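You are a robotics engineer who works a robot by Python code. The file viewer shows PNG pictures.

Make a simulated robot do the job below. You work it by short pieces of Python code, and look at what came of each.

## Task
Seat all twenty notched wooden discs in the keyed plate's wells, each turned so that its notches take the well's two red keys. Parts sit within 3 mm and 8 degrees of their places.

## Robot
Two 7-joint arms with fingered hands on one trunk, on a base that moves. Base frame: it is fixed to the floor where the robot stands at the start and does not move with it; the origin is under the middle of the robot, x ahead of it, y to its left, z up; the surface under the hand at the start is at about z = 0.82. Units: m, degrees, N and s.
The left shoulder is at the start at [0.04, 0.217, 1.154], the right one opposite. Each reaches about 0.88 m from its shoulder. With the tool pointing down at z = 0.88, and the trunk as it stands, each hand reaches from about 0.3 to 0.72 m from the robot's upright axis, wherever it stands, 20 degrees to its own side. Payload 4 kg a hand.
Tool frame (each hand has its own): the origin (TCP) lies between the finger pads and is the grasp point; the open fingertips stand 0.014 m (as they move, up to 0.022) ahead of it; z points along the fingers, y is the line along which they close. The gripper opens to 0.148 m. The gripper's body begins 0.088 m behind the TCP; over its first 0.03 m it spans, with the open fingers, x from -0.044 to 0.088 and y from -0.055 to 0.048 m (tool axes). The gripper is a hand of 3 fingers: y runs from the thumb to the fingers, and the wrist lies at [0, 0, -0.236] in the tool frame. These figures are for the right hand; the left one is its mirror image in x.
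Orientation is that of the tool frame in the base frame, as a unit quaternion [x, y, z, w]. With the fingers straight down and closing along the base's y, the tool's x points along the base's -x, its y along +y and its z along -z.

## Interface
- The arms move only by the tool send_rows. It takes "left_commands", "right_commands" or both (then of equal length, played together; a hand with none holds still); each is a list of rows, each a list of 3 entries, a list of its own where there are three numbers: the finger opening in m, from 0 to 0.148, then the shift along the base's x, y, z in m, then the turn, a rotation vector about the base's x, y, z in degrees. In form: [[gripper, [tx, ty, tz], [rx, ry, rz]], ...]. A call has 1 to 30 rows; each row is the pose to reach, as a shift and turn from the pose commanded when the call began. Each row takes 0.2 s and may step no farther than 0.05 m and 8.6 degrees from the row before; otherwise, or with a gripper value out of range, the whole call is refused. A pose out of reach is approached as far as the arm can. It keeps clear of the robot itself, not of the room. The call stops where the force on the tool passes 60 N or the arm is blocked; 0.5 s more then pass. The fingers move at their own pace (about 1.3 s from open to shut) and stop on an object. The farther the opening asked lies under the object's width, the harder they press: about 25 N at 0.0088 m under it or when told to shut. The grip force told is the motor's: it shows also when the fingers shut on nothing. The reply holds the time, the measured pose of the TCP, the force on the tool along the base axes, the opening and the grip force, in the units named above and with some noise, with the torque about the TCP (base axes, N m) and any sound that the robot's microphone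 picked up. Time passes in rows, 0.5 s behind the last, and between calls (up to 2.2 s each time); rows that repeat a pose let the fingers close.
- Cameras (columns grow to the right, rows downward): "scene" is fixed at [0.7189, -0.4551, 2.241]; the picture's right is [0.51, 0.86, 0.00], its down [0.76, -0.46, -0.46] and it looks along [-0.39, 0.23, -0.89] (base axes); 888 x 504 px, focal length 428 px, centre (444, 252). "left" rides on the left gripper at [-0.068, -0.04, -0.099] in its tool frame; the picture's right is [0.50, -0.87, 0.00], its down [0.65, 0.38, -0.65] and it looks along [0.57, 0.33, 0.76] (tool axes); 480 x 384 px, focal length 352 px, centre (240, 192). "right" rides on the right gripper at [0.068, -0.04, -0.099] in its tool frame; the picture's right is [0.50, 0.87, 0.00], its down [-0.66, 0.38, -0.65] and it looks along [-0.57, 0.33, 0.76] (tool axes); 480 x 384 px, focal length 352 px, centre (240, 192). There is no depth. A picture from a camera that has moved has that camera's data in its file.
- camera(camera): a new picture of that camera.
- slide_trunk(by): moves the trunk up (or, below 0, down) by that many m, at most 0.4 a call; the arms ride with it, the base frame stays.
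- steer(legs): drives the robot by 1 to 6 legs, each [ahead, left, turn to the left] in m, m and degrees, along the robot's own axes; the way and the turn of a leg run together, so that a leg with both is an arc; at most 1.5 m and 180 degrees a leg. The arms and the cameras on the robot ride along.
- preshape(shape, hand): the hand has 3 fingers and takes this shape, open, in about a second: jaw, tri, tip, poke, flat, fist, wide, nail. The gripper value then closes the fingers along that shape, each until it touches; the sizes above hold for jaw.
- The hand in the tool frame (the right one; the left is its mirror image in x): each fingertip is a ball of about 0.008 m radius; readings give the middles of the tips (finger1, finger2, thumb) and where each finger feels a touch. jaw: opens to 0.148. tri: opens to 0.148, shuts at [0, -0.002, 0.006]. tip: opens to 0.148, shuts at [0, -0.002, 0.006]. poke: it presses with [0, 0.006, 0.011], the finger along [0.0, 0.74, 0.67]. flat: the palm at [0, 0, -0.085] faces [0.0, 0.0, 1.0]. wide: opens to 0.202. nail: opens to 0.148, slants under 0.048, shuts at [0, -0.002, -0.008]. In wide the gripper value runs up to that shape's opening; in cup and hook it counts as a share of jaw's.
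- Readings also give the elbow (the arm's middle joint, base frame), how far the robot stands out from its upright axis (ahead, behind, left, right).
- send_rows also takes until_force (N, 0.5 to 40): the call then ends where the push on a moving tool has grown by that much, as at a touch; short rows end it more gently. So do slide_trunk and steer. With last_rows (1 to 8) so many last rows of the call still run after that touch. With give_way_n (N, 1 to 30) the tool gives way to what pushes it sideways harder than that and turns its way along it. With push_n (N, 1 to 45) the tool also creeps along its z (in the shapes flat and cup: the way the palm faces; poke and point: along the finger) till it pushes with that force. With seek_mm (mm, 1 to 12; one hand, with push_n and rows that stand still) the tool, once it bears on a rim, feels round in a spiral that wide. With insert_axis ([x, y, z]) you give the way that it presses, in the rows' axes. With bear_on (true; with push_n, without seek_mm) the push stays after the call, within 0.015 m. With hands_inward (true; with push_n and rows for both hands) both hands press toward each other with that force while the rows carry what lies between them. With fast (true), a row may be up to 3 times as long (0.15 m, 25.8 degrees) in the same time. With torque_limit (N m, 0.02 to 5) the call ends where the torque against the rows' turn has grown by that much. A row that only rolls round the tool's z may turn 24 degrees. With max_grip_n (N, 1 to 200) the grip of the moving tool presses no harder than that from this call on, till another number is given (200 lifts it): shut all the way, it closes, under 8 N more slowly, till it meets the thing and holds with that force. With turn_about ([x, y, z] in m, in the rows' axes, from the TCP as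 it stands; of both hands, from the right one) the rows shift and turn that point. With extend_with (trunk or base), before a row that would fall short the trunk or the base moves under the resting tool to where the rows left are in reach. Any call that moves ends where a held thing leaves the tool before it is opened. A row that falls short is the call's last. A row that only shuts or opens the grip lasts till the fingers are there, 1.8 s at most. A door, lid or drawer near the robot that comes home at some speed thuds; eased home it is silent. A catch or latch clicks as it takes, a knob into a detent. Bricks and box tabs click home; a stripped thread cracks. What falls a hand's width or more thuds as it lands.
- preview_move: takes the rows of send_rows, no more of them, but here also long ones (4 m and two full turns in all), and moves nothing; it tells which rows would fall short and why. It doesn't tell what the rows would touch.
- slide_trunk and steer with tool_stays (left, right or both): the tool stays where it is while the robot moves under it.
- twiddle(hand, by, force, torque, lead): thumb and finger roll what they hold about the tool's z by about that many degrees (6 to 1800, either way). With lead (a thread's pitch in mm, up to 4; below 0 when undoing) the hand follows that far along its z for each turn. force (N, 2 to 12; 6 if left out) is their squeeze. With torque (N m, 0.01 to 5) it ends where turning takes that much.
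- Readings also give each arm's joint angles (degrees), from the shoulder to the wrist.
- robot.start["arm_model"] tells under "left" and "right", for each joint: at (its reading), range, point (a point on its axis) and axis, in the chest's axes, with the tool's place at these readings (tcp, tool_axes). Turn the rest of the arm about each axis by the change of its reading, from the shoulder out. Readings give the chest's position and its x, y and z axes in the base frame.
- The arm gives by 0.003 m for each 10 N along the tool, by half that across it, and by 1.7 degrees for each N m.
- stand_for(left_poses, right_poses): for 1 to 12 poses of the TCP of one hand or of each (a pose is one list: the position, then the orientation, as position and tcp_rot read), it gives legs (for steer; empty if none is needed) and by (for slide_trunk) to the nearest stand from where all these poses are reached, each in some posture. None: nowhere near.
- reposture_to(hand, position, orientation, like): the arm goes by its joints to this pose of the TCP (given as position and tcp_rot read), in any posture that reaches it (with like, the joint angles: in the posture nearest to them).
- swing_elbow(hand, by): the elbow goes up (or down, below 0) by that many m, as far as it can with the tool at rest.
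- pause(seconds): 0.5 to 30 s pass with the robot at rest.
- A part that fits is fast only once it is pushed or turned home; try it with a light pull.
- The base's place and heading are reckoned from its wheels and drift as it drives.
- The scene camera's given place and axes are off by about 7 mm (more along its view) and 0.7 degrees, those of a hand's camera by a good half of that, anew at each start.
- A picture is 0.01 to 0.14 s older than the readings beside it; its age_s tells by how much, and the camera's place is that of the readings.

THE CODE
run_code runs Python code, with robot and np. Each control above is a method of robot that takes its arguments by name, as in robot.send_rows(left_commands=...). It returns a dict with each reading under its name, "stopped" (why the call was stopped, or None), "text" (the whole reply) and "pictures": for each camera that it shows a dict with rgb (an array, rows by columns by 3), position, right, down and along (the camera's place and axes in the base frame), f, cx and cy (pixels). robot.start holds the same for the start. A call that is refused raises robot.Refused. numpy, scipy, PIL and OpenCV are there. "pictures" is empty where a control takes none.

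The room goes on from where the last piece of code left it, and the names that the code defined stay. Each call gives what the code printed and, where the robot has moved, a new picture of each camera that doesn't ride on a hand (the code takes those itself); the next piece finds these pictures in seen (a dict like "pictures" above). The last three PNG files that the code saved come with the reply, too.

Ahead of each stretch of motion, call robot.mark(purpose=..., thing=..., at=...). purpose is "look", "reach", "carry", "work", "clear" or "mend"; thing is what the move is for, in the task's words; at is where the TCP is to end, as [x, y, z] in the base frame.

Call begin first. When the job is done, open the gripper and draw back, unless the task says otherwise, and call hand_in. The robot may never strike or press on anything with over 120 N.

Request:
begin()

```text
The code runs in /workdir/runs/start0.
t: 0.0
left_position: [0.2091, 0.5712, 1.0795]
left_tcp_rot: [0.0, 1.0, 0.0, -0.002]
left_contact_force: [-0.8, 0.4, 0.4]
left_wrist_torque: [-0.02, -0.02, 0.01]
left_gripper_width: 0.1479
left_grasp_force: 0.1
left_shape: jaw
left_fingertips: [[-0.0715, 0.0412, 0.006], [0.0712, 0.0419, 0.0062], [-0.0002, -0.0816, 0.0057]]
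left_joint angles: [107.5, 16.2, 69.1, 110.6, -69.5, -121.7, 0.4]
left_elbow: [0.3663, 0.3429, 1.2703]
right_position: [0.4524, -0.0083, 1.0476]
right_tcp_rot: [0.002, 1.0, 0.0, -0.001]
right_contact_force: [0.4, 0.7, 0.0]
right_wrist_torque: [0.02, -0.03, 0.0]
right_gripper_width: 0.1478
right_grasp_force: 0.0
right_shape: jaw
right_fingertips: [[0.071, 0.0408, 0.0062], [-0.0713, 0.0406, 0.0055], [0.0001, -0.0823, 0.0064]]
right_joint angles: [104.3, 14.6, -85.1, 97.0, -115.6, 119.0, 133.7]
right_elbow: [0.3889, -0.2802, 1.2455]
trunk travel left (down, up): [-0.325, 0.181]
robot x, y, heading: [0.0017, 0.0032, 0.0]
stands out: [0.535, 0.276, 0.624, 0.336]
chest position: [0.0041, 0.0009, 1.1528]
chest axes: [[1.0, 0.0, -0.0043], [0.0, 1.0, -0.0014], [0.0043, 0.0014, 1.0]]
at 0 s; pictures: scene
```

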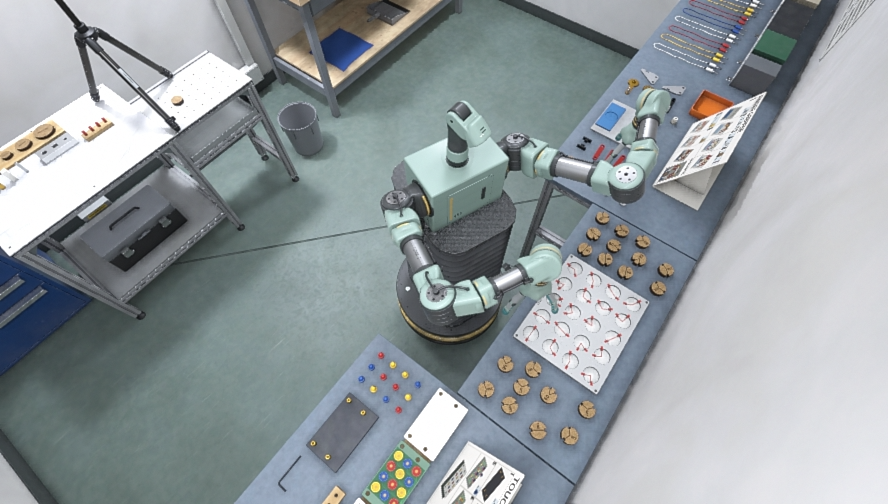

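```python
from PIL import Image
import json
print({k:v for k,v in robot.start.items() if k not in('pictures','text')})
pics={}
for c in ['scene','left','right']:
    r=robot.camera(camera=c)
    p=r['pictures'][c]; pics[c]=p
    print(c,{k:v for k,v in p.items() if k!='rgb'})
    
Image.fromarray(pics['scene']['rgb'][190:470,450:710]).resize((260*4,280*4),Image.BICUBIC).save('s.png')
Image.fromarray(pics['left']['rgb']).resize((960,768),Image.BICUBIC).save('l.png')
Image.fromarray(pics['right']['rgb']).resize((960,768),Image.BICUBIC).save('r.png')
```

```text
{'stopped': None, 't': 0.0, 'left_position': [0.2091, 0.5712, 1.0795], 'left_tcp_rot': [0.0, 1.0, 0.0, -0.002], 'left_contact_force': [-0.8, 0.4, 0.4], 'left_wrist_torque': [-0.02, -0.02, 0.01], 'left_gripper_width': 0.1479, 'left_grasp_force': 0.1, 'left_shape': 'jaw', 'left_fingertips': [[-0.0715, 0.0412, 0.006], [0.0712, 0.0419, 0.0062], [-0.0002, -0.0816, 0.0057]], 'left_joint angles': [107.5, 16.2, 69.1, 110.6, -69.5, -121.7, 0.4], 'left_elbow': [0.3663, 0.3429, 1.2703], 'right_position': [0.4524, -0.0083, 1.0476], 'right_tcp_rot': [0.002, 1.0, 0.0, -0.001], 'right_contact_force': [0.4, 0.7, 0.0], 'right_wrist_torque': [0.02, -0.03, 0.0], 'right_gripper_width': 0.1478, 'right_grasp_force': 0.0, 'right_shape': 'jaw', 'right_fingertips': [[0.071, 0.0408, 0.0062], [-0.0713, 0.0406, 0.0055], [0.0001, -0.0823, 0.0064]], 'right_joint angles': [104.3, 14.6, -85.1, 97.0, -115.6, 119.0, 133.7], 'right_elbow': [0.3889, -0.2802, 1.2455], 'trunk travel left (down, up)': [-0.325, 0.181], 'robot x, y, heading': [0.0017, 0.0032, 0.0], 'stands out': [0.535, 0.276, 0.624, 0.336], 'chest position': [0.0041, 0.0009, 1.1528], 'chest axes': [[1.0, 0.0, -0.0043], [0.0, 1.0, -0.0014], [0.0043, 0.0014, 1.0]], 'arm_model': {'left': {'at':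 [107.55, 16.23, 69.08, 110.62, -69.48, -121.73, 0.36], 'range': [[-66.0, 170.0], [-23.0, 147.0], [-147.0, 147.0], [2.0, 144.0], [-164.0, 164.0], [-164.0, 164.0], [-172.0, 172.0]], 'point': [[0.035, 0.1447, 0.0012], [0.035, 0.2149, 0.0013], [0.1352, 0.2455, 0.0335], [0.3581, 0.3438, 0.1165], [0.3217, 0.427, 0.1401], [0.1977, 0.5669, 0.1667], [0.198, 0.567, 0.1118]], 'axis': [[0.0, -1.0, -0.0014], [-0.3056, -0.0014, 0.9522], [-0.9142, -0.2791, -0.2938], [-0.1904, -0.3442, 0.9194], [0.6567, -0.7408, -0.1413], [0.8624, -0.0072, 0.5061], [-0.0069, -0.0023, 1.0]], 'slides': [False, False, False, False, False, False, False], 'tcp': [0.1993, 0.5674, -0.0689], 'tool_axes': [[-1.0, 0.0008, -0.0069], [0.0008, 1.0, 0.0023], [0.0069, 0.0023, -1.0]]}, 'right': {'at': [104.28, 14.63, -85.07, 97.04, -115.61, 118.98, 133.7], 'range': [[-66.0, 170.0], [-23.0, 147.0], [-147.0, 147.0], [2.0, 144.0], [-164.0, 164.0], [-164.0, 164.0], [-172.0, 172.0]], 'point': [[0.035, -0.1481, 0.0008], [0.035, -0.2182, 0.0007], [0.1376, -0.2459, 0.0272], [0.3838, -0.2816, 0.0936], [0.4219, -0.1978, 0.1118], [0.4418, -0.0113, 0.1339], [0.4422, -0.0111, 0.0789]], 'axis': [[0.0, -1.0, -0.0014], [0.2509, 0.0014, -0.968], [0.9366, -0.2529, 0.2424], [-0.2709, -0.0845, 0.9589], [0.1055, 0.9875, 0.1169], [-0.593, 0.6293, -0.5024], [0.0069, 0.003, -1.0]], 'slides': [False, False, False, False, False, False, False], 'tcp': [0.4435, -0.0106, -0.1018], 'tool_axes': [[-1.0, 0.0029, -0.0069], [0.0029, 1.0, 0.003], [0.0069, 0.003, -1.0]]}}}
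scene {'position': array([ 0.7189, -0.4551,  2.241 ]), 'right': array([0.5127, 0.8586, 0.    ]), 'down': array([ 0.7637, -0.4561, -0.4568]), 'along': array([-0.3922,  0.2342, -0.8896]), 'f': 427.7, 'cx': 444.0, 'cy': 252.0, 'age_s': 0.031}
left {'position': array([0.2774, 0.5296, 1.1795]), 'right': array([-0.502 , -0.8648,  0.0019]), 'down': array([-0.6533,  0.3806,  0.6544]), 'along': array([-0.5667,  0.3272, -0.7562]), 'f': 351.8, 'cx': 240.0, 'cy': 192.0, 'age_s': 0.052}
right {'position': array([ 0.3842, -0.0473,  1.1477]), 'right': array([-0.4959,  0.8684,  0.0011]), 'down': array([0.6579, 0.375 , 0.6531]), 'along': array([ 0.5667,  0.3247, -0.7572]), 'f': 351.8, 'cx': 240.0, 'cy': 192.0, 'age_s': 0.033}
at 0 s; pictures: s.png, l.png, r.png
```

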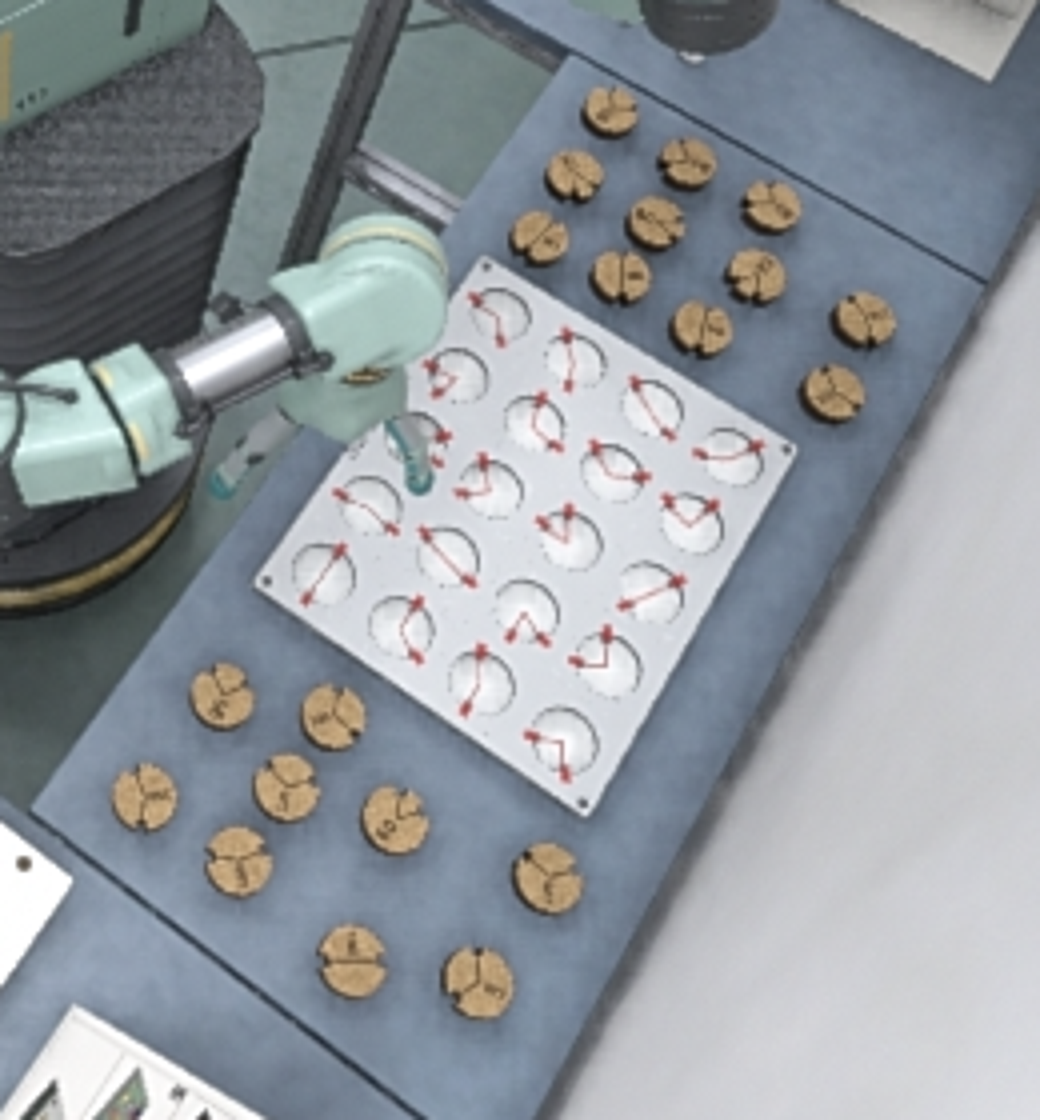

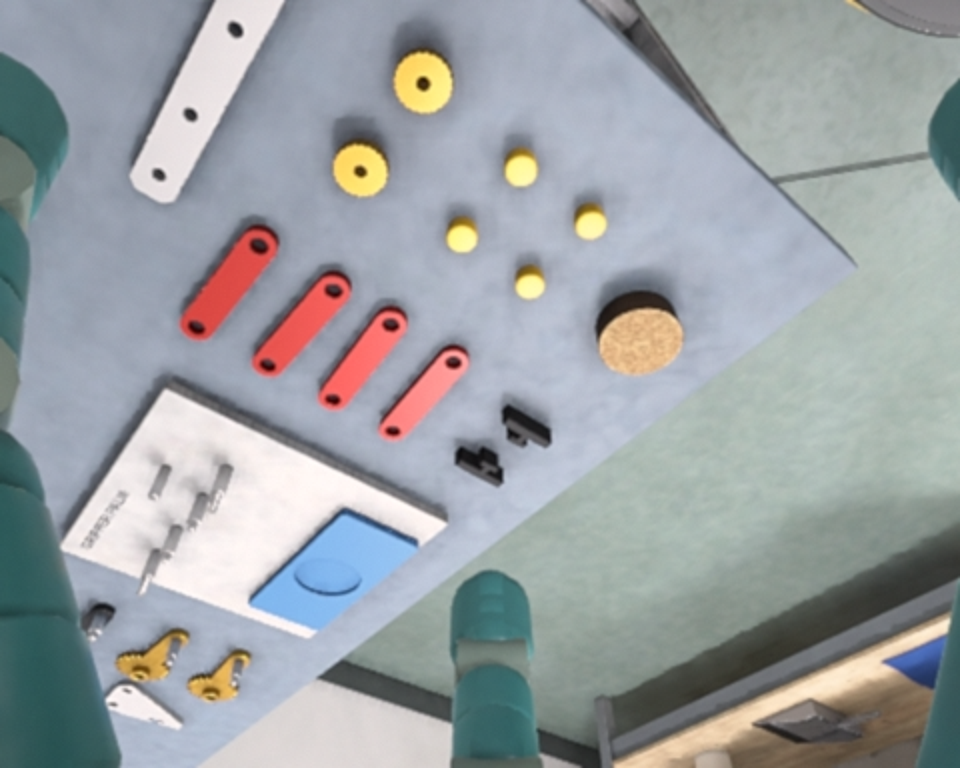

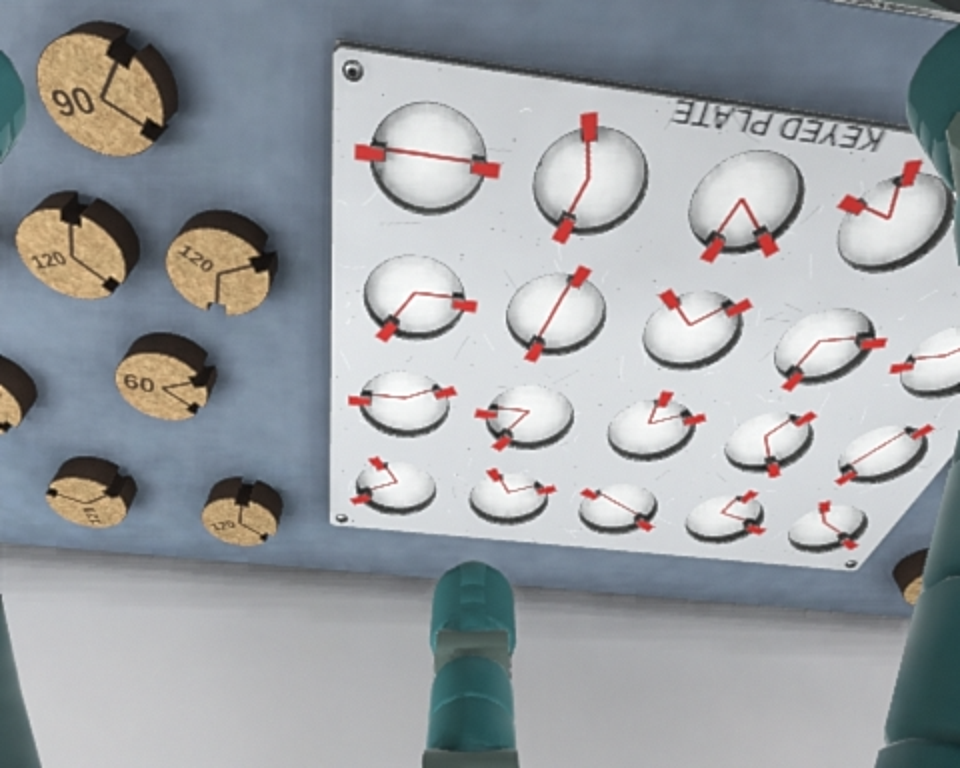

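```python
import cv2
from scipy.spatial.transform import Rotation as Rot
def avgpic(c,n=6):
    ps=[robot.camera(camera=c)['pictures'][c] for _ in range(n)]
    p=dict(ps[-1]); p['rgb']=np.mean([q['rgb'].astype(np.float32) for q in ps],0)
    for k in ['position','right','down','along']:
        p[k]=np.mean([q[k] for q in ps],0)
    return p
def proj(p,P):
    d=np.asarray(P,float)-p['position']
    z=d@p['along']
    return np.stack([p['cx']+p['f']*(d@p['right'])/z, p['cy']+p['f']*(d@p['down'])/z],-1)
def unproj(p,uv,z):
    uv=np.asarray(uv,float)
    d=p['along']+((uv[...,0:1]-p['cx'])/p['f'])*p['right']+((uv[...,1:2]-p['cy'])/p['f'])*p['down']
    t=(z-p['position'][2])/d[...,2:3]
    return p['position']+t*d
def rect(p,x0,x1,y0,y1,z,res,off=0.0):
    # picture: up = +x, left = +y
    xs=np.arange(x1,x0,-res); ys=np.arange(y1,y0,-res)
    X,Y=np.meshgrid(xs,ys,indexing='ij')
    uv=proj(p,np.stack([X,Y,np.full_like(X,z)],-1)).astype(np.float32)+off
    return cv2.remap(p['rgb'].astype(np.float32),uv[...,0],uv[...,1],cv2.INTER_CUBIC)
def sv(im,n): Image.fromarray(np.clip(im,0,255).astype(np.uint8)).save(n)
def grid(im,x0,x1,y0,y1,res,step=0.05):
    im=np.clip(im,0,255).astype(np.uint8).copy()
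    for x in np.arange(np.ceil(x0/step)*step,x1,step):
        r=int(round((x1-x)/res)); cv2.line(im,(0,r),(12,r),(255,255,0),1); cv2.putText(im,'%.2f'%x,(14,r+4),0,0.4,(255,255,0),1)
    for y in np.arange(np.ceil(y0/step)*step,y1,step):
        c=int(round((y1-y)/res)); cv2.line(im,(c,0),(c,12),(255,255,0),1); cv2.putText(im,'%.2f'%y,(c-16,24),0,0.4,(255,255,0),1)
    return im
S0=avgpic('scene',10); R0=avgpic('right',8); L0=avgpic('left',4)
B=(0.2,0.9,-0.55,0.55)
sv(grid(rect(S0,*B,0.835,0.0007),*B,0.0007),'a.png')
sv(grid(rect(R0,*B,0.835,0.0007),*B,0.0007),'b.png')
sv(cv2.resize(R0['rgb'],None,fx=3,fy=3,interpolation=cv2.INTER_CUBIC),'c.png')
```

```text
at 0 s; pictures: a.png, b.png, c.png
```

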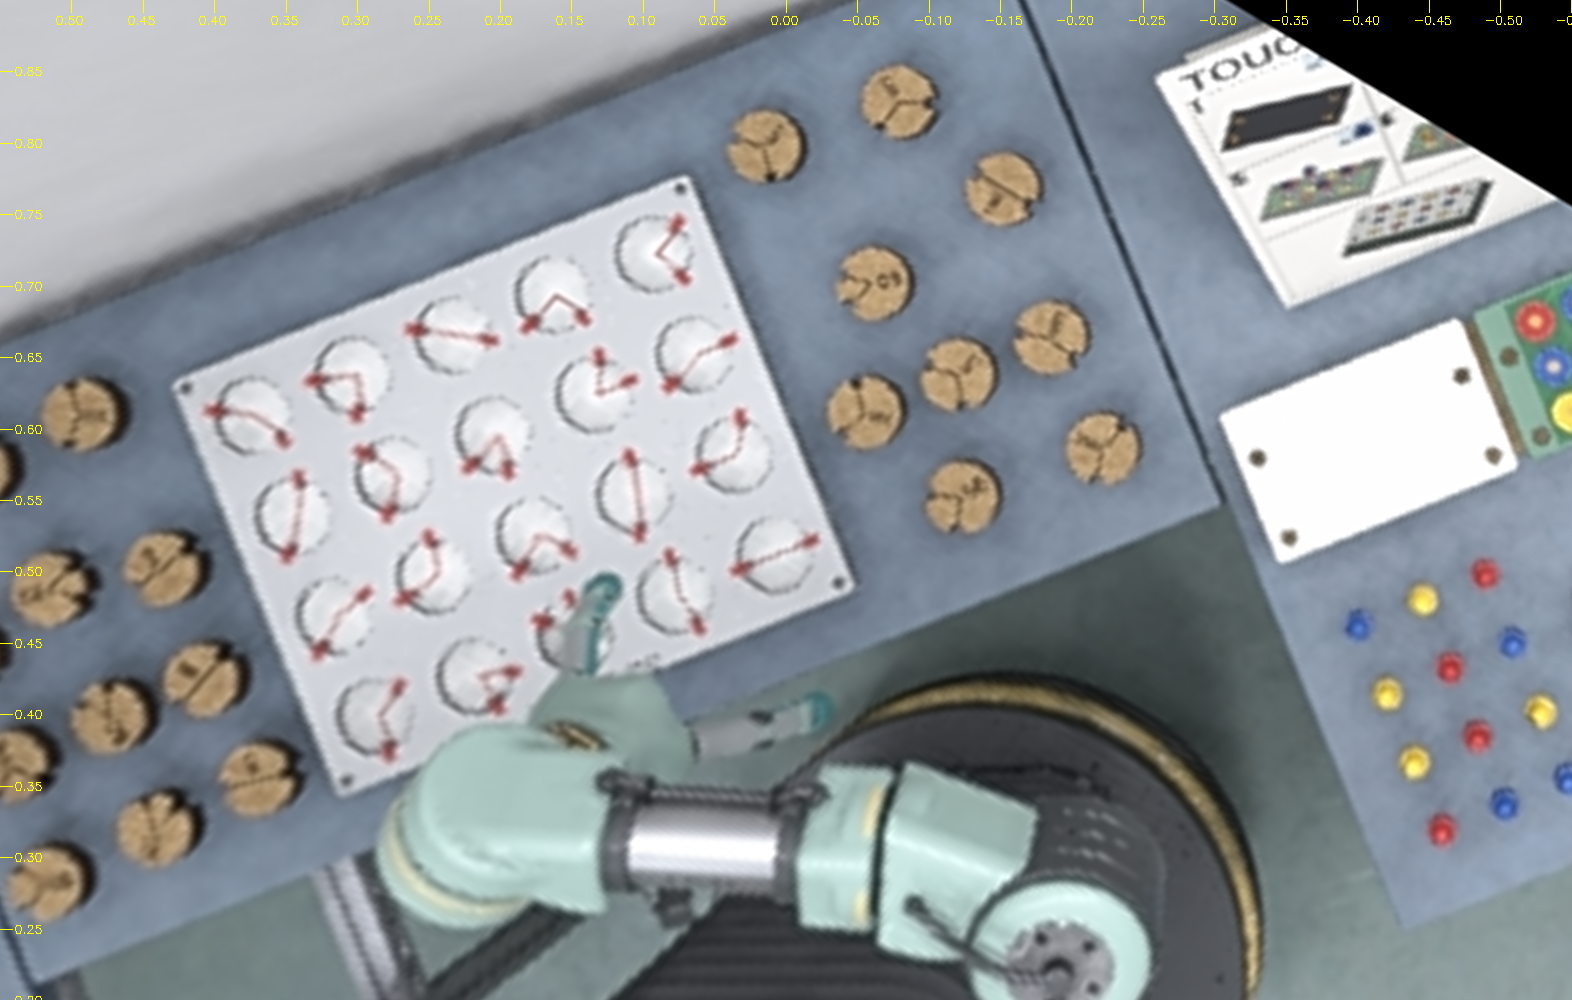

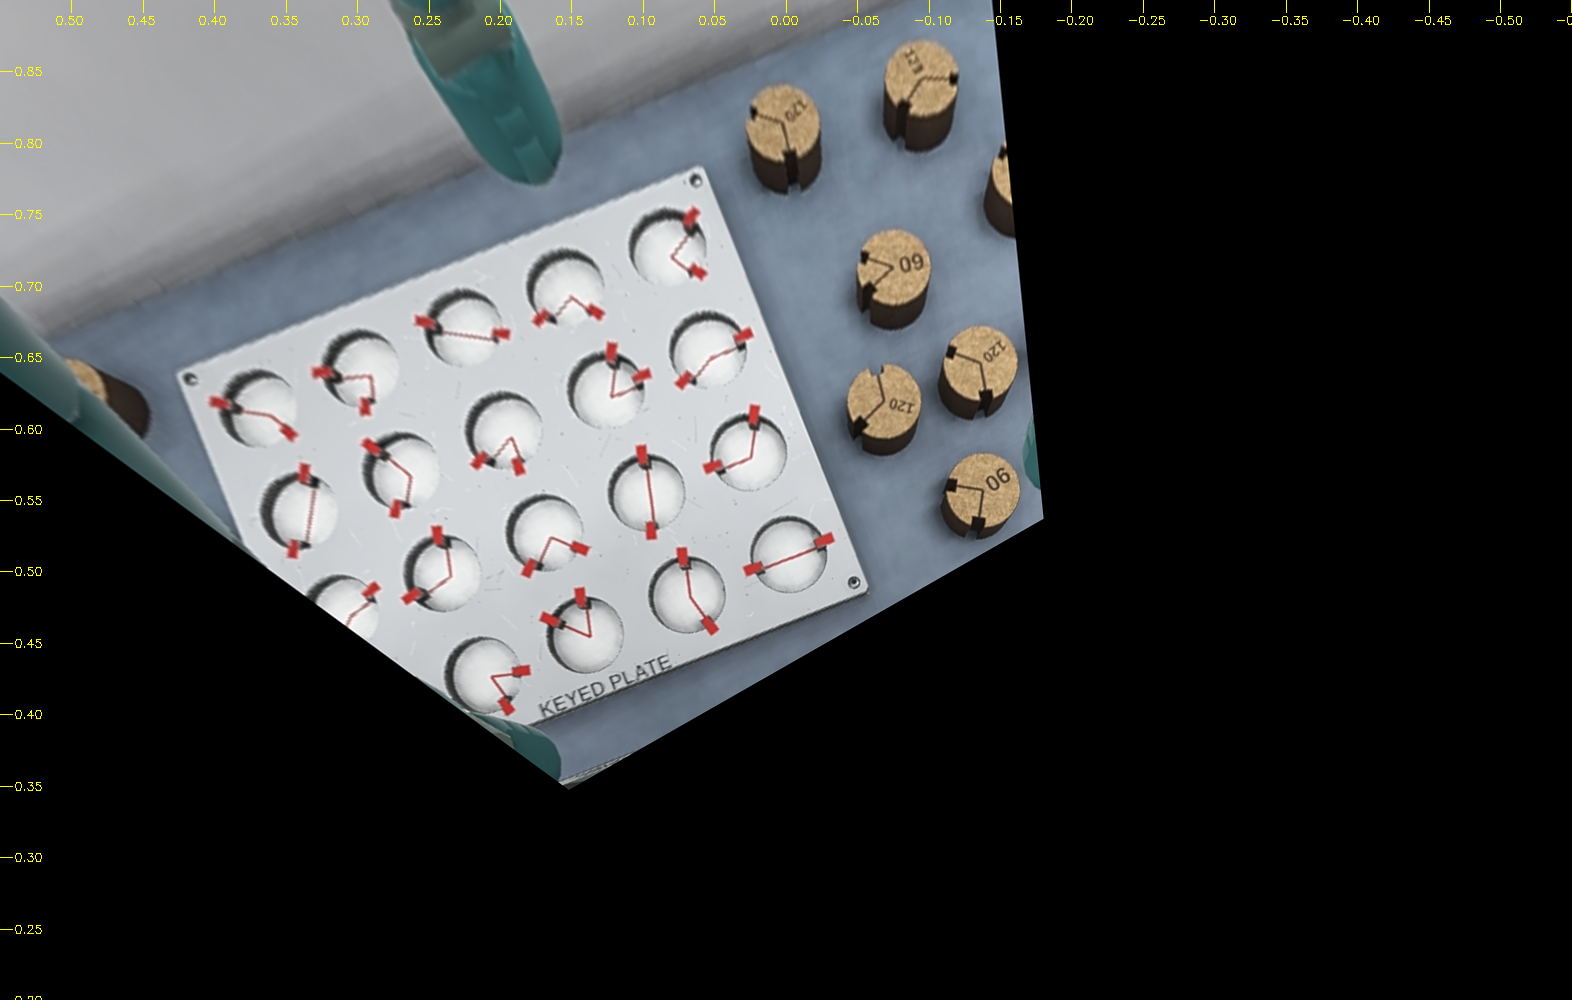

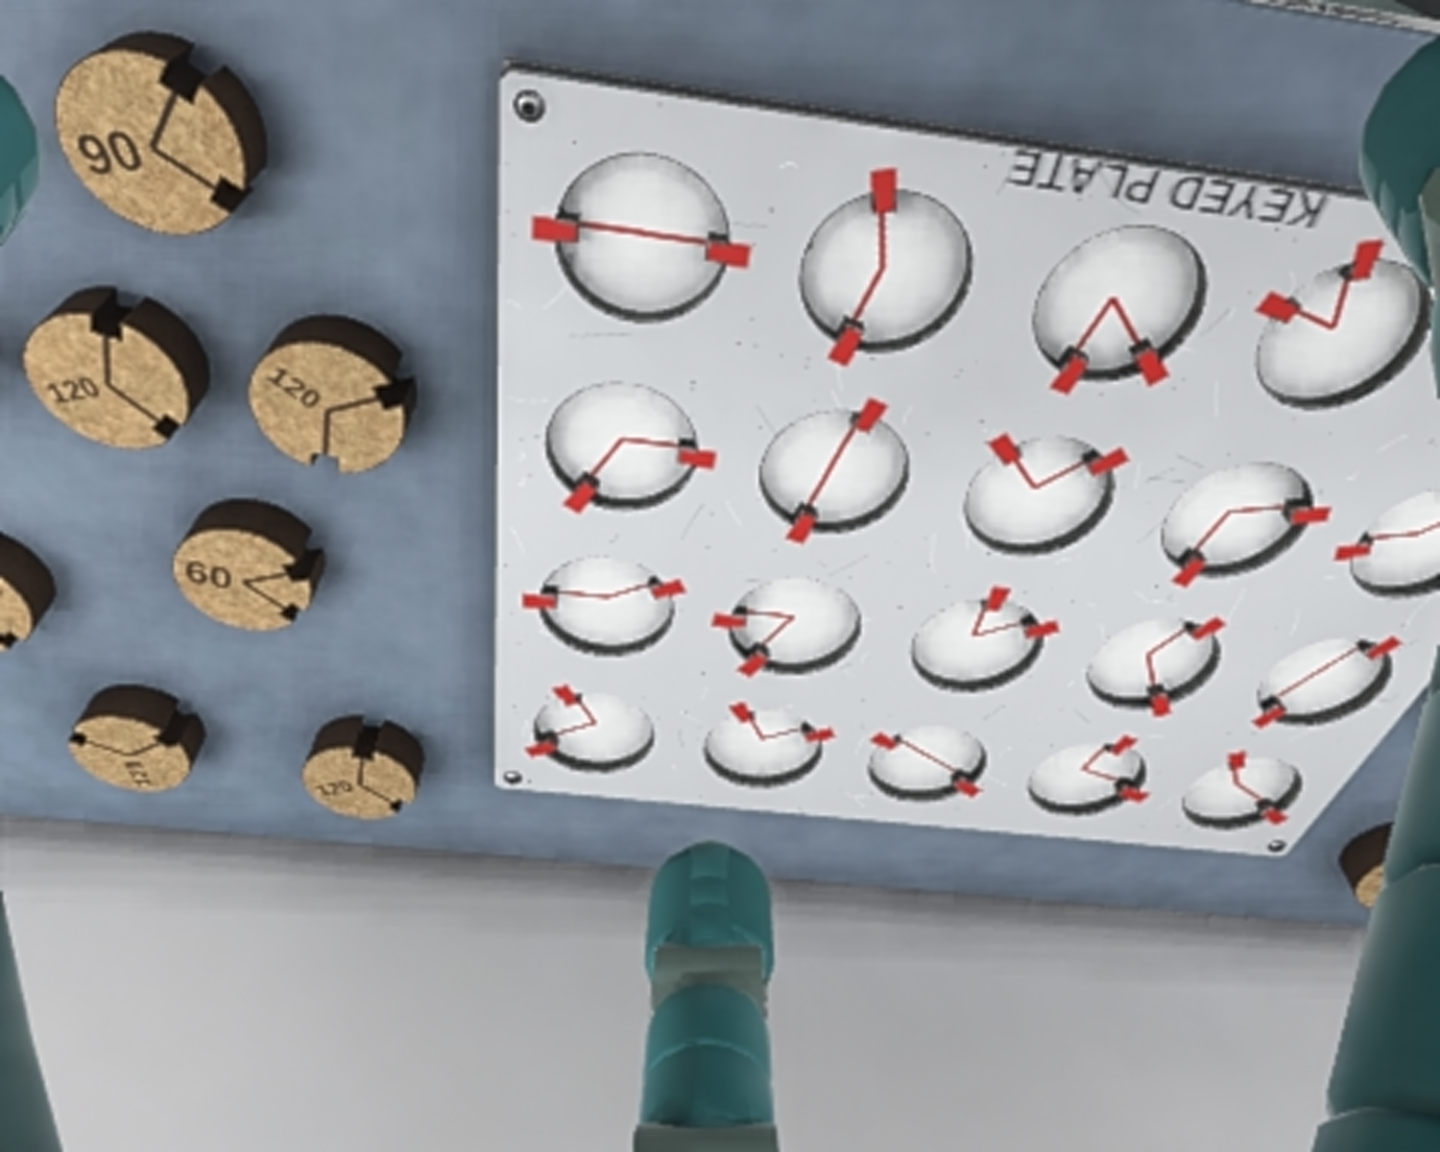

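```python
from scipy.optimize import least_squares
from scipy import ndimage as ndi
def samp(p,P,img=None):
    uv=(proj(p,P)-0.5).astype(np.float32)
    im=p['rgb'].astype(np.float32) if img is None else img
    return cv2.remap(im,uv[...,0],uv[...,1],cv2.INTER_CUBIC,borderMode=cv2.BORDER_CONSTANT,borderValue=0)
def patch(p,c,z,half=0.04,res=0.00025):
    n=int(round(half/res)); g=np.arange(-n,n+1)*res
    X,Y=np.meshgrid(c[0]-g,c[1]-g,indexing='ij')
    return samp(p,np.stack([X,Y,np.full_like(X,z)],-1))
S0=avgpic('scene',20)
B=(0.2,0.75,0.25,0.7)
sv(grid(rect(S0,*B,0.845,0.0005,-0.5),*B,0.0005),'a.png')
ims=[patch(R0,c,0.835,0.045,0.0002) for c in [(0.512,-0.002),(0.484,0.069),(0.456,0.14),(0.584,0.026)]]
ims2=[patch(R0,c,0.848,0.045,0.0002) for c in [(0.547,-0.133),(0.635,-0.132),(0.608,-0.068),(0.70,-0.075)]]
sv(np.vstack([np.hstack(ims),np.hstack(ims2)]),'b.png')
sv(cv2.resize(S0['rgb'][60:400,330:700],None,fx=4,fy=4,interpolation=cv2.INTER_CUBIC),'c.png')
```

```text
at 0 s; pictures: a.png, b.png, c.png
```

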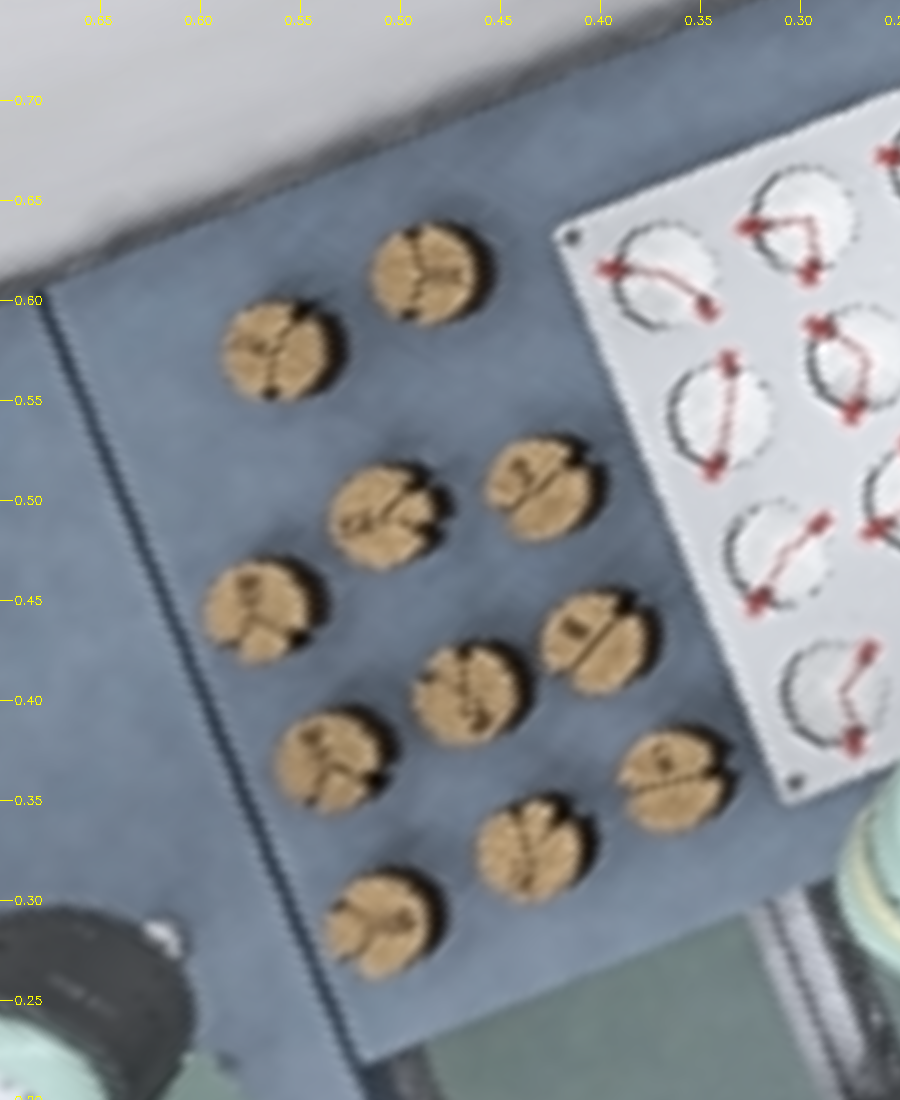

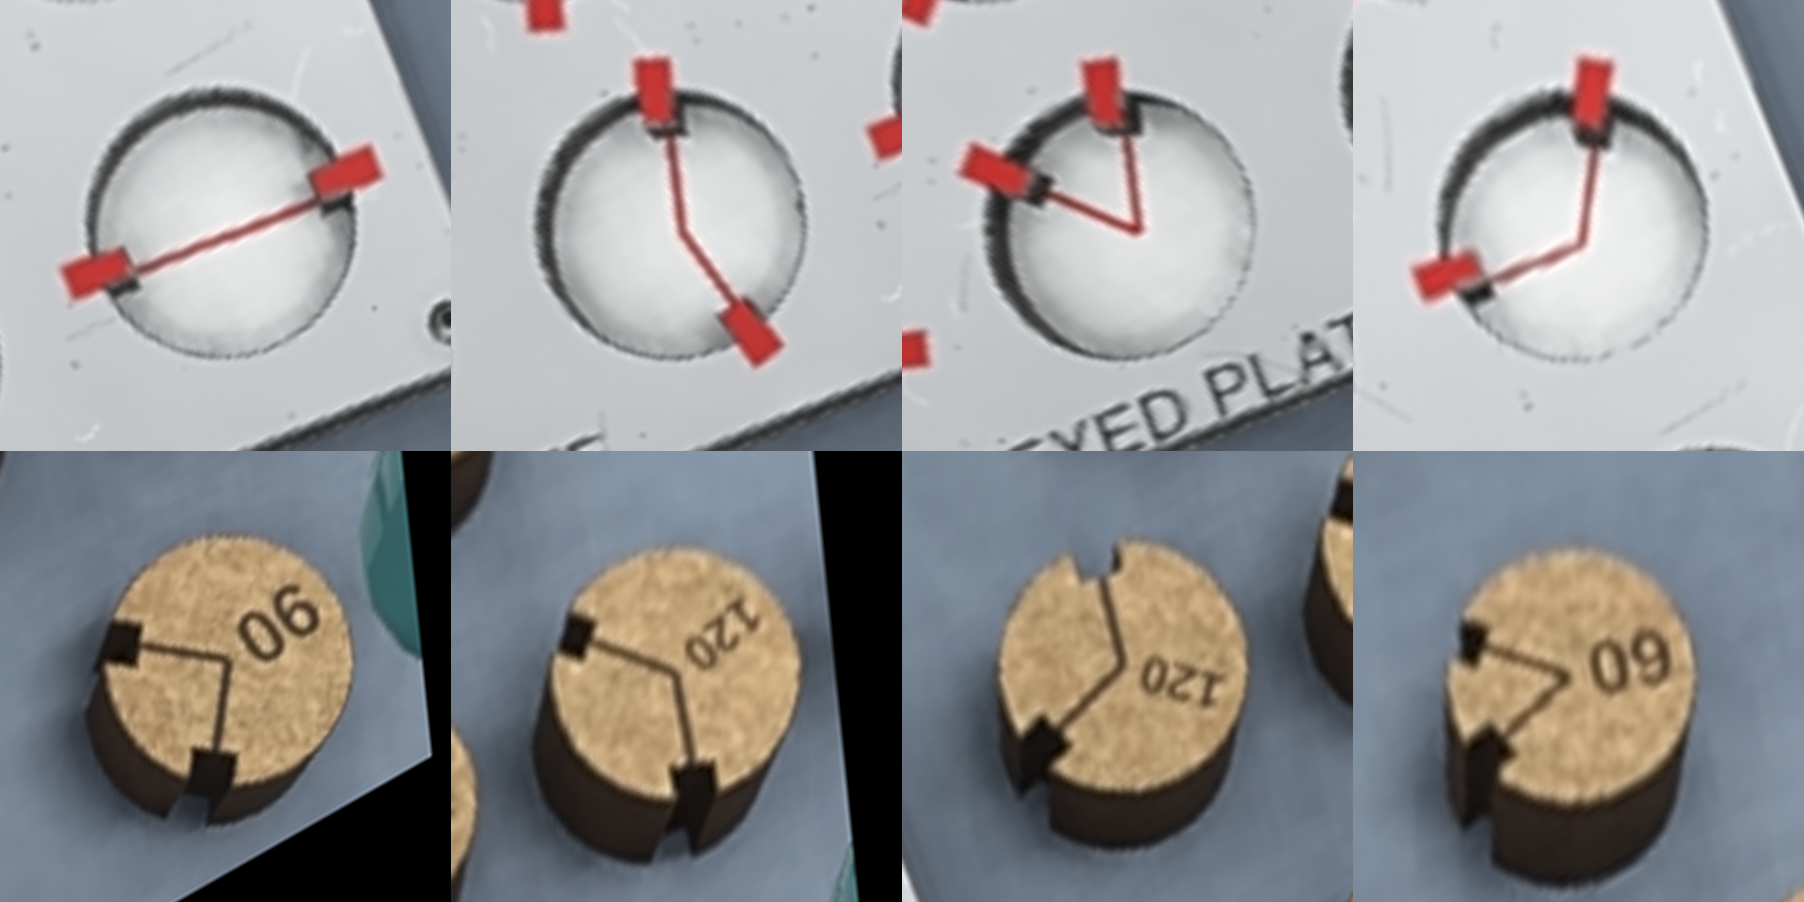

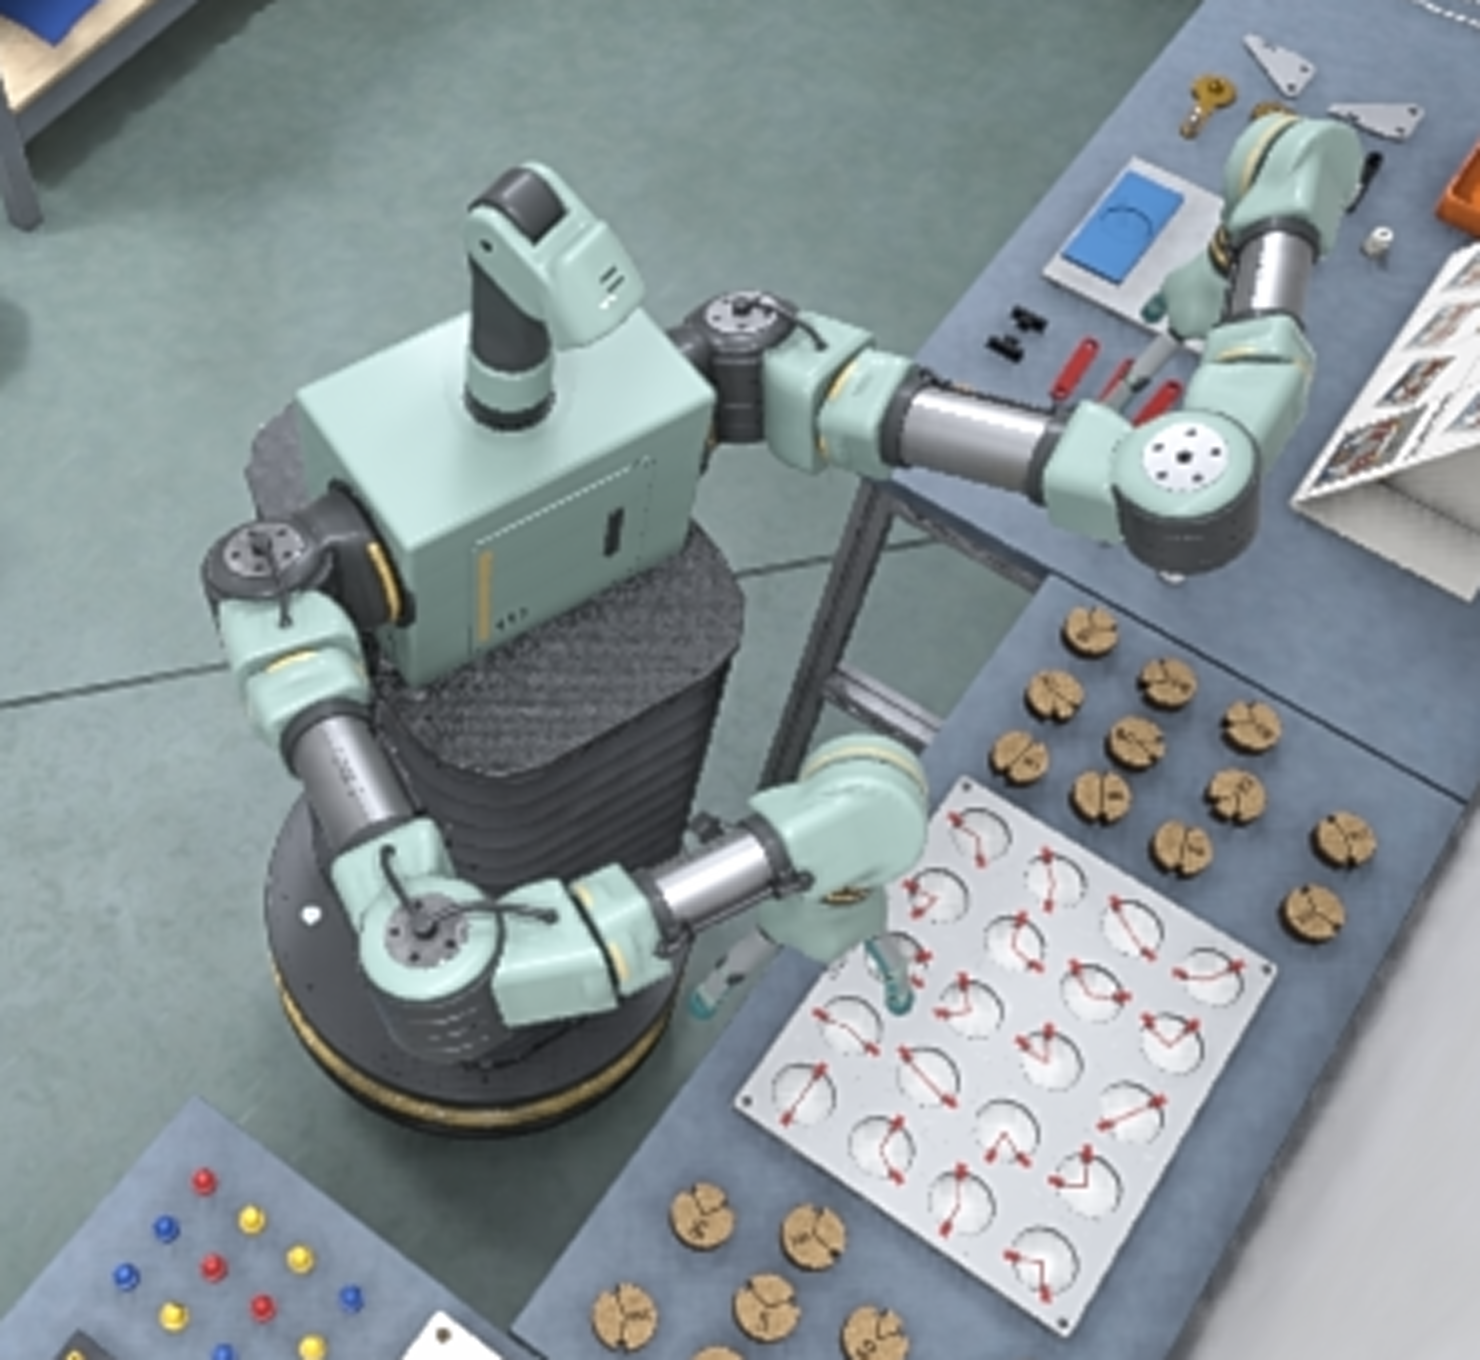

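```python
def redmap(im):
    im=im.astype(np.float32)
    return (im[...,0]-0.5*(im[...,1]+im[...,2]))
def keyblobs(p,B,z,res=0.0003,thr=70):
    xs=np.arange(B[1],B[0],-res); ys=np.arange(B[3],B[2],-res)
    X,Y=np.meshgrid(xs,ys,indexing='ij')
    im=samp(p,np.stack([X,Y,np.full_like(X,z)],-1))
    m=((redmap(im)>thr)&(im[...,1]<im[...,0]*0.62)).astype(np.uint8)
    k=cv2.getStructuringElement(cv2.MORPH_ELLIPSE,(int(0.004/res)|1,)*2)
    m=cv2.morphologyEx(m,cv2.MORPH_OPEN,k)
    lab,n=ndi.label(m); out=[]
    for i in range(1,n+1):
        w=lab==i; a=w.sum()*res*res*1e6
        out.append((X[w].mean(),Y[w].mean(),a))
    return np.array(out),im,m
kb,im,m=keyblobs(R0,(0.33,0.8,-0.08,0.45),0.835)
print(np.round(kb,4),len(kb))
ks,im2,m2=keyblobs(S0,(0.33,0.8,-0.08,0.45),0.835,thr=50)
print(np.round(ks,4),len(ks))
# column
for z in (0.8,0.85,0.9,0.95):
    print(z,np.round(unproj(S0,np.array([[330+x/4,60+y/4] for x,y in [(745,600),(715,675),(545,772),(470,775),(380,710),(700,520),(250,460)]]),z)[:,:2],3).tolist())
th=np.radians(22.3); U=np.array([np.cos(th),np.sin(th)]); V=np.array([-np.sin(th),np.cos(th)])
for n,px in dict(Lcorner=(880,480),Lseam=(1045,575),Rcorner=(197,1097),Rseam=(512,1330),postercorner=(1295,502),poster2=(1470,600)).items():
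    P=unproj(S0,np.array([330+px[0]/4,60+px[1]/4]),0.82)[:2]; print(n,P.round(3),(P@U).round(3),(P@V).round(3))
```

```text
[[ 7.490e-01  6.780e-02  6.858e+01]
 [ 7.106e-01  6.260e-02  5.850e+01]
 [ 6.824e-01  1.344e-01  5.931e+01]
 [ 6.781e-01  1.730e-01  5.580e+01]
 [ 6.756e-01  2.545e-01  6.210e+01]
 [ 6.661e-01  3.040e-02  7.020e+01]
 [ 6.673e-01  2.003e-01  5.337e+01]
 [ 6.546e-01  1.234e-01  7.020e+01]
 [ 6.403e-01  3.264e-01  6.831e+01]
 [ 6.379e-01  1.017e-01  6.390e+01]
 [ 6.344e-01  7.260e-02  6.363e+01]
 [ 6.190e-01  3.987e-01  6.102e+01]
 [ 6.155e-01  2.961e-01  5.355e+01]
 [ 6.107e-01  2.340e-02  7.668e+01]
 [ 5.978e-01  3.496e-01  5.652e+01]
 [ 5.880e-01  2.918e-01  7.308e+01]
 [ 5.828e-01  1.019e-01  7.614e+01]
 [ 5.781e-01  2.159e-01  6.813e+01]
 [ 5.739e-01  1.886e-01  6.570e+01]
 [ 5.740e-01  5.260e-02  7.074e+01]
 [ 5.696e-01  3.389e-01  6.687e+01]
 [ 5.439e-01  2.745e-01  6.282e+01]
 [ 5.287e-01  9.540e-02  7.137e+01]
 [ 5.262e-01  2.452e-01  7.488e+01]
 [ 5.225e-01 -2.660e-02  7.659e+01]
 [ 5.157e-01  3.464e-01  6.219e+01]
 [ 5.167e-01  1.453e-01  7.092e+01]
 [ 5.113e-01  7.340e-02  7.632e+01]
 [ 5.026e-01  1.811e-01  7.146e+01]
 [ 5.025e-01  2.420e-02  7.326e+01]
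 [ 4.876e-01  2.915e-01  6.156e+01]
 [ 4.830e-01  1.449e-01  7.443e+01]
 [ 4.833e-01  2.635e-01  7.317e+01]
 [ 4.668e-01  1.666e-01  7.560e+01]
 [ 4.625e-01  5.400e-02  7.650e+01]
 [ 4.309e-01  1.859e-01  7.083e+01]
 [ 4.057e-01  1.966e-01  7.029e+01]] 37
[[ 0.6758  0.1791 30.87  ]
 [ 0.6715  0.2592 34.02  ]
 [ 0.664   0.0402 13.32  ]
 [ 0.6364  0.3299 27.9   ]
 [ 0.6342  0.0802 29.7   ]
 [ 0.615   0.3997 20.79  ]
 [ 0.5853  0.2954 20.43  ]
 [ 0.5742  0.0606 19.17  ]
 [ 0.5441  0.2788 15.66  ]
 [ 0.504   0.1867 20.97  ]
 [ 0.4842  0.2667 15.57  ]
 [ 0.4674  0.171  26.82  ]] 12
0.8 [[0.07, 0.268], [0.126, 0.193], [0.13, -0.006], [0.097, -0.068], [-0.008, -0.106], [-0.033, 0.285], [-0.337, -0.075]]
0.85 [[0.092, 0.243], [0.146, 0.171], [0.151, -0.021], [0.118, -0.082], [0.017, -0.119], [-0.007, 0.259], [-0.3, -0.088]]
0.9 [[0.115, 0.218], [0.167, 0.148], [0.171, -0.037], [0.14, -0.095], [0.043, -0.131], [0.019, 0.233], [-0.263, -0.101]]
0.95 [[0.137, 0.193], [0.187, 0.126], [0.192, -0.052], [0.162, -0.108], [0.068, -0.143], [0.045, 0.208], [-0.227, -0.115]]
Lcorner [0.031 0.461] 0.203 0.415
Lseam [0.207 0.53 ] 0.393 0.412
Rcorner [ 0.249 -0.431] 0.067 -0.493
Rseam [ 0.549 -0.301] 0.393 -0.487
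postercorner [0.268 0.806] 0.554 0.643
poster2 [0.444 0.87 ] 0.741 0.637
at 0 s; pictures: none, as the robot has not moved
```

```python
rs=[robot.camera(camera='right') for _ in range(6)]
print(rs[0]['text'])
print(rs[0].keys())
for r in rs:
    p=r['pictures']['right']; print(r.get('right_position'),r.get('right_tcp_rot'),p['position'],p['along'],p['right'],p['age_s'])
print(np.std([r['pictures']['right']['rgb'].astype(float) for r in rs],0).mean())
q=[0,1,0,0]
print(robot.stand_for(right_poses=[[[0.83,-0.09,0.84],q],[[0.587,-0.23,0.84],q],[[0.40,0.29,0.84],q],[[0.57,0.27,0.84],q]])['text'])
```

```text
taken
dict_keys(['stopped', 'text', 'taken', 'pictures'])
None None [ 0.3842 -0.0473  1.1477] [ 0.5667  0.3247 -0.7572] [-0.4959  0.8684  0.0011] 0.033
None None [ 0.3842 -0.0473  1.1477] [ 0.5667  0.3247 -0.7572] [-0.4959  0.8684  0.0011] 0.033
None None [ 0.3842 -0.0473  1.1477] [ 0.5667  0.3247 -0.7572] [-0.4959  0.8684  0.0011] 0.033
None None [ 0.3842 -0.0473  1.1477] [ 0.5667  0.3247 -0.7572] [-0.4959  0.8684  0.0011] 0.033
None None [ 0.3842 -0.0473  1.1477] [ 0.5667  0.3247 -0.7572] [-0.4959  0.8684  0.0011] 0.033
None None [ 0.3842 -0.0473  1.1477] [ 0.5667  0.3247 -0.7572] [-0.4959  0.8684  0.0011] 0.033
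3.591089496777748
Traceback (most recent call last):
  File "code5", line 9, in <module>
    print(robot.stand_for(right_poses=[[[0.83,-0.09,0.84],q],[[0.587,-0.23,0.84],q],[[0.40,0.29,0.84],q],[[0.57,0.27,0.84],q]])['text'])
          ~~~~~~~~~~~~~~~^^^^^^^^^^^^^^^^^^^^^^^^^^^^^^^^^^^^^^^^^^^^^^^^^^^^^^^^^^^^^^^^^^^^^^^^^^^^^^^^^^^^^^^^^^^^^^^^^^^^^^
Refused: a pose must be a list of 7 entries
at 0 s; pictures: none, as the robot has not moved
```

```python
np.set_printoptions(suppress=True,linewidth=170)
SEP=np.array([[180,150,60,60,120],[120,180,90,120,150],[150,60,60,120,180],[90,90,180,90,150]])
def wc0(i,j,o=(0.512,-0.001),th=np.radians(21.6),p=0.0768):
    return np.array(o)+p*(i*np.array([np.cos(th),np.sin(th)])+j*np.array([-np.sin(th),np.cos(th)]))
A0=np.zeros((4,5))
for i in range(4):
    for j in range(5):
        c=wc0(i,j); d=kb[:,:2]-c; k=np.where(np.hypot(*d.T)<0.036)[0]
        a=np.degrees(np.arctan2(d[k,1],d[k,0]))
        if len(k)==2:
            s=(a[1]-a[0])%360
            a0=a[0] if s<=180 else a[1]; s=min(s,360-s)
            A0[i,j]=a0+(s-SEP[i,j])/2
        print(i,j,c.round(3),a.round(1),(np.hypot(*d[k].T)*1e3).round(1),SEP[i,j],round(s,1))
# R0C4 and R1C4 from the scene picture
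sv(np.hstack([patch(S0,wc0(i,4)+np.array([-0.002,0.006]),0.835,0.045,0.0002) for i in range(3)]),'a.png')
```

```text
0 0 [ 0.512 -0.001] [-67.6 110.7] [27.7 26.9] 180 178.4
0 1 [0.484 0.07 ] [   6.2 -142.3] [27.7 26.9] 150 148.5
0 2 [0.455 0.142] [ 6.4 65.4] [27.7 27.3] 60 59.0
0 3 [0.427 0.213] [ -82.4 -142.3] [27.6 27.1] 60 59.9
0 4 [0.399 0.285] [] [] 120 59.9
1 0 [0.583 0.027] [ -8.1 110.3] [27.6 27. ] 120 118.5
1 1 [0.555 0.099] [   6.7 -173. ] [27.8 26.7] 180 179.7
1 2 [0.527 0.17 ] [-112.2  155.7] [26.8 26.7] 90 92.1
1 3 [0.499 0.241] [  7.6 124.7] [27.8 26.8] 120 117.2
1 4 [0.47  0.313] [-51.2] [27.5] 150 117.2
2 0 [0.655 0.056] [-65.9 140.1] [27.6 26.6] 150 154.0
2 1 [0.627 0.127] [ -7.1 -65.8] [28.3 27.7] 60 58.7
2 2 [0.598 0.198] [ 138.9 -158.2] [26.7 26.2] 60 62.8
2 3 [0.57 0.27] [ 50.7 169.6] [28.5 26.5] 120 118.9
2 4 [0.542 0.341] [ -4.6 168.7] [27.9 26.6] 180 173.3
3 0 [0.726 0.084] [ -35.1 -126.4] [27.9 26.4] 90 91.2
3 1 [0.698 0.155] [-126.8  138.2] [25.9 26.6] 90 95.1
3 2 [0.67  0.227] [ 78.  -95.2] [28.5 26.4] 180 173.2
3 3 [0.641 0.298] [  92.2 -175.7] [28.4 26. ] 90 92.1
3 4 [0.613 0.369] [  78.7 -127.8] [29.8 25.1] 150 153.5
at 0 s; pictures: a.png
```

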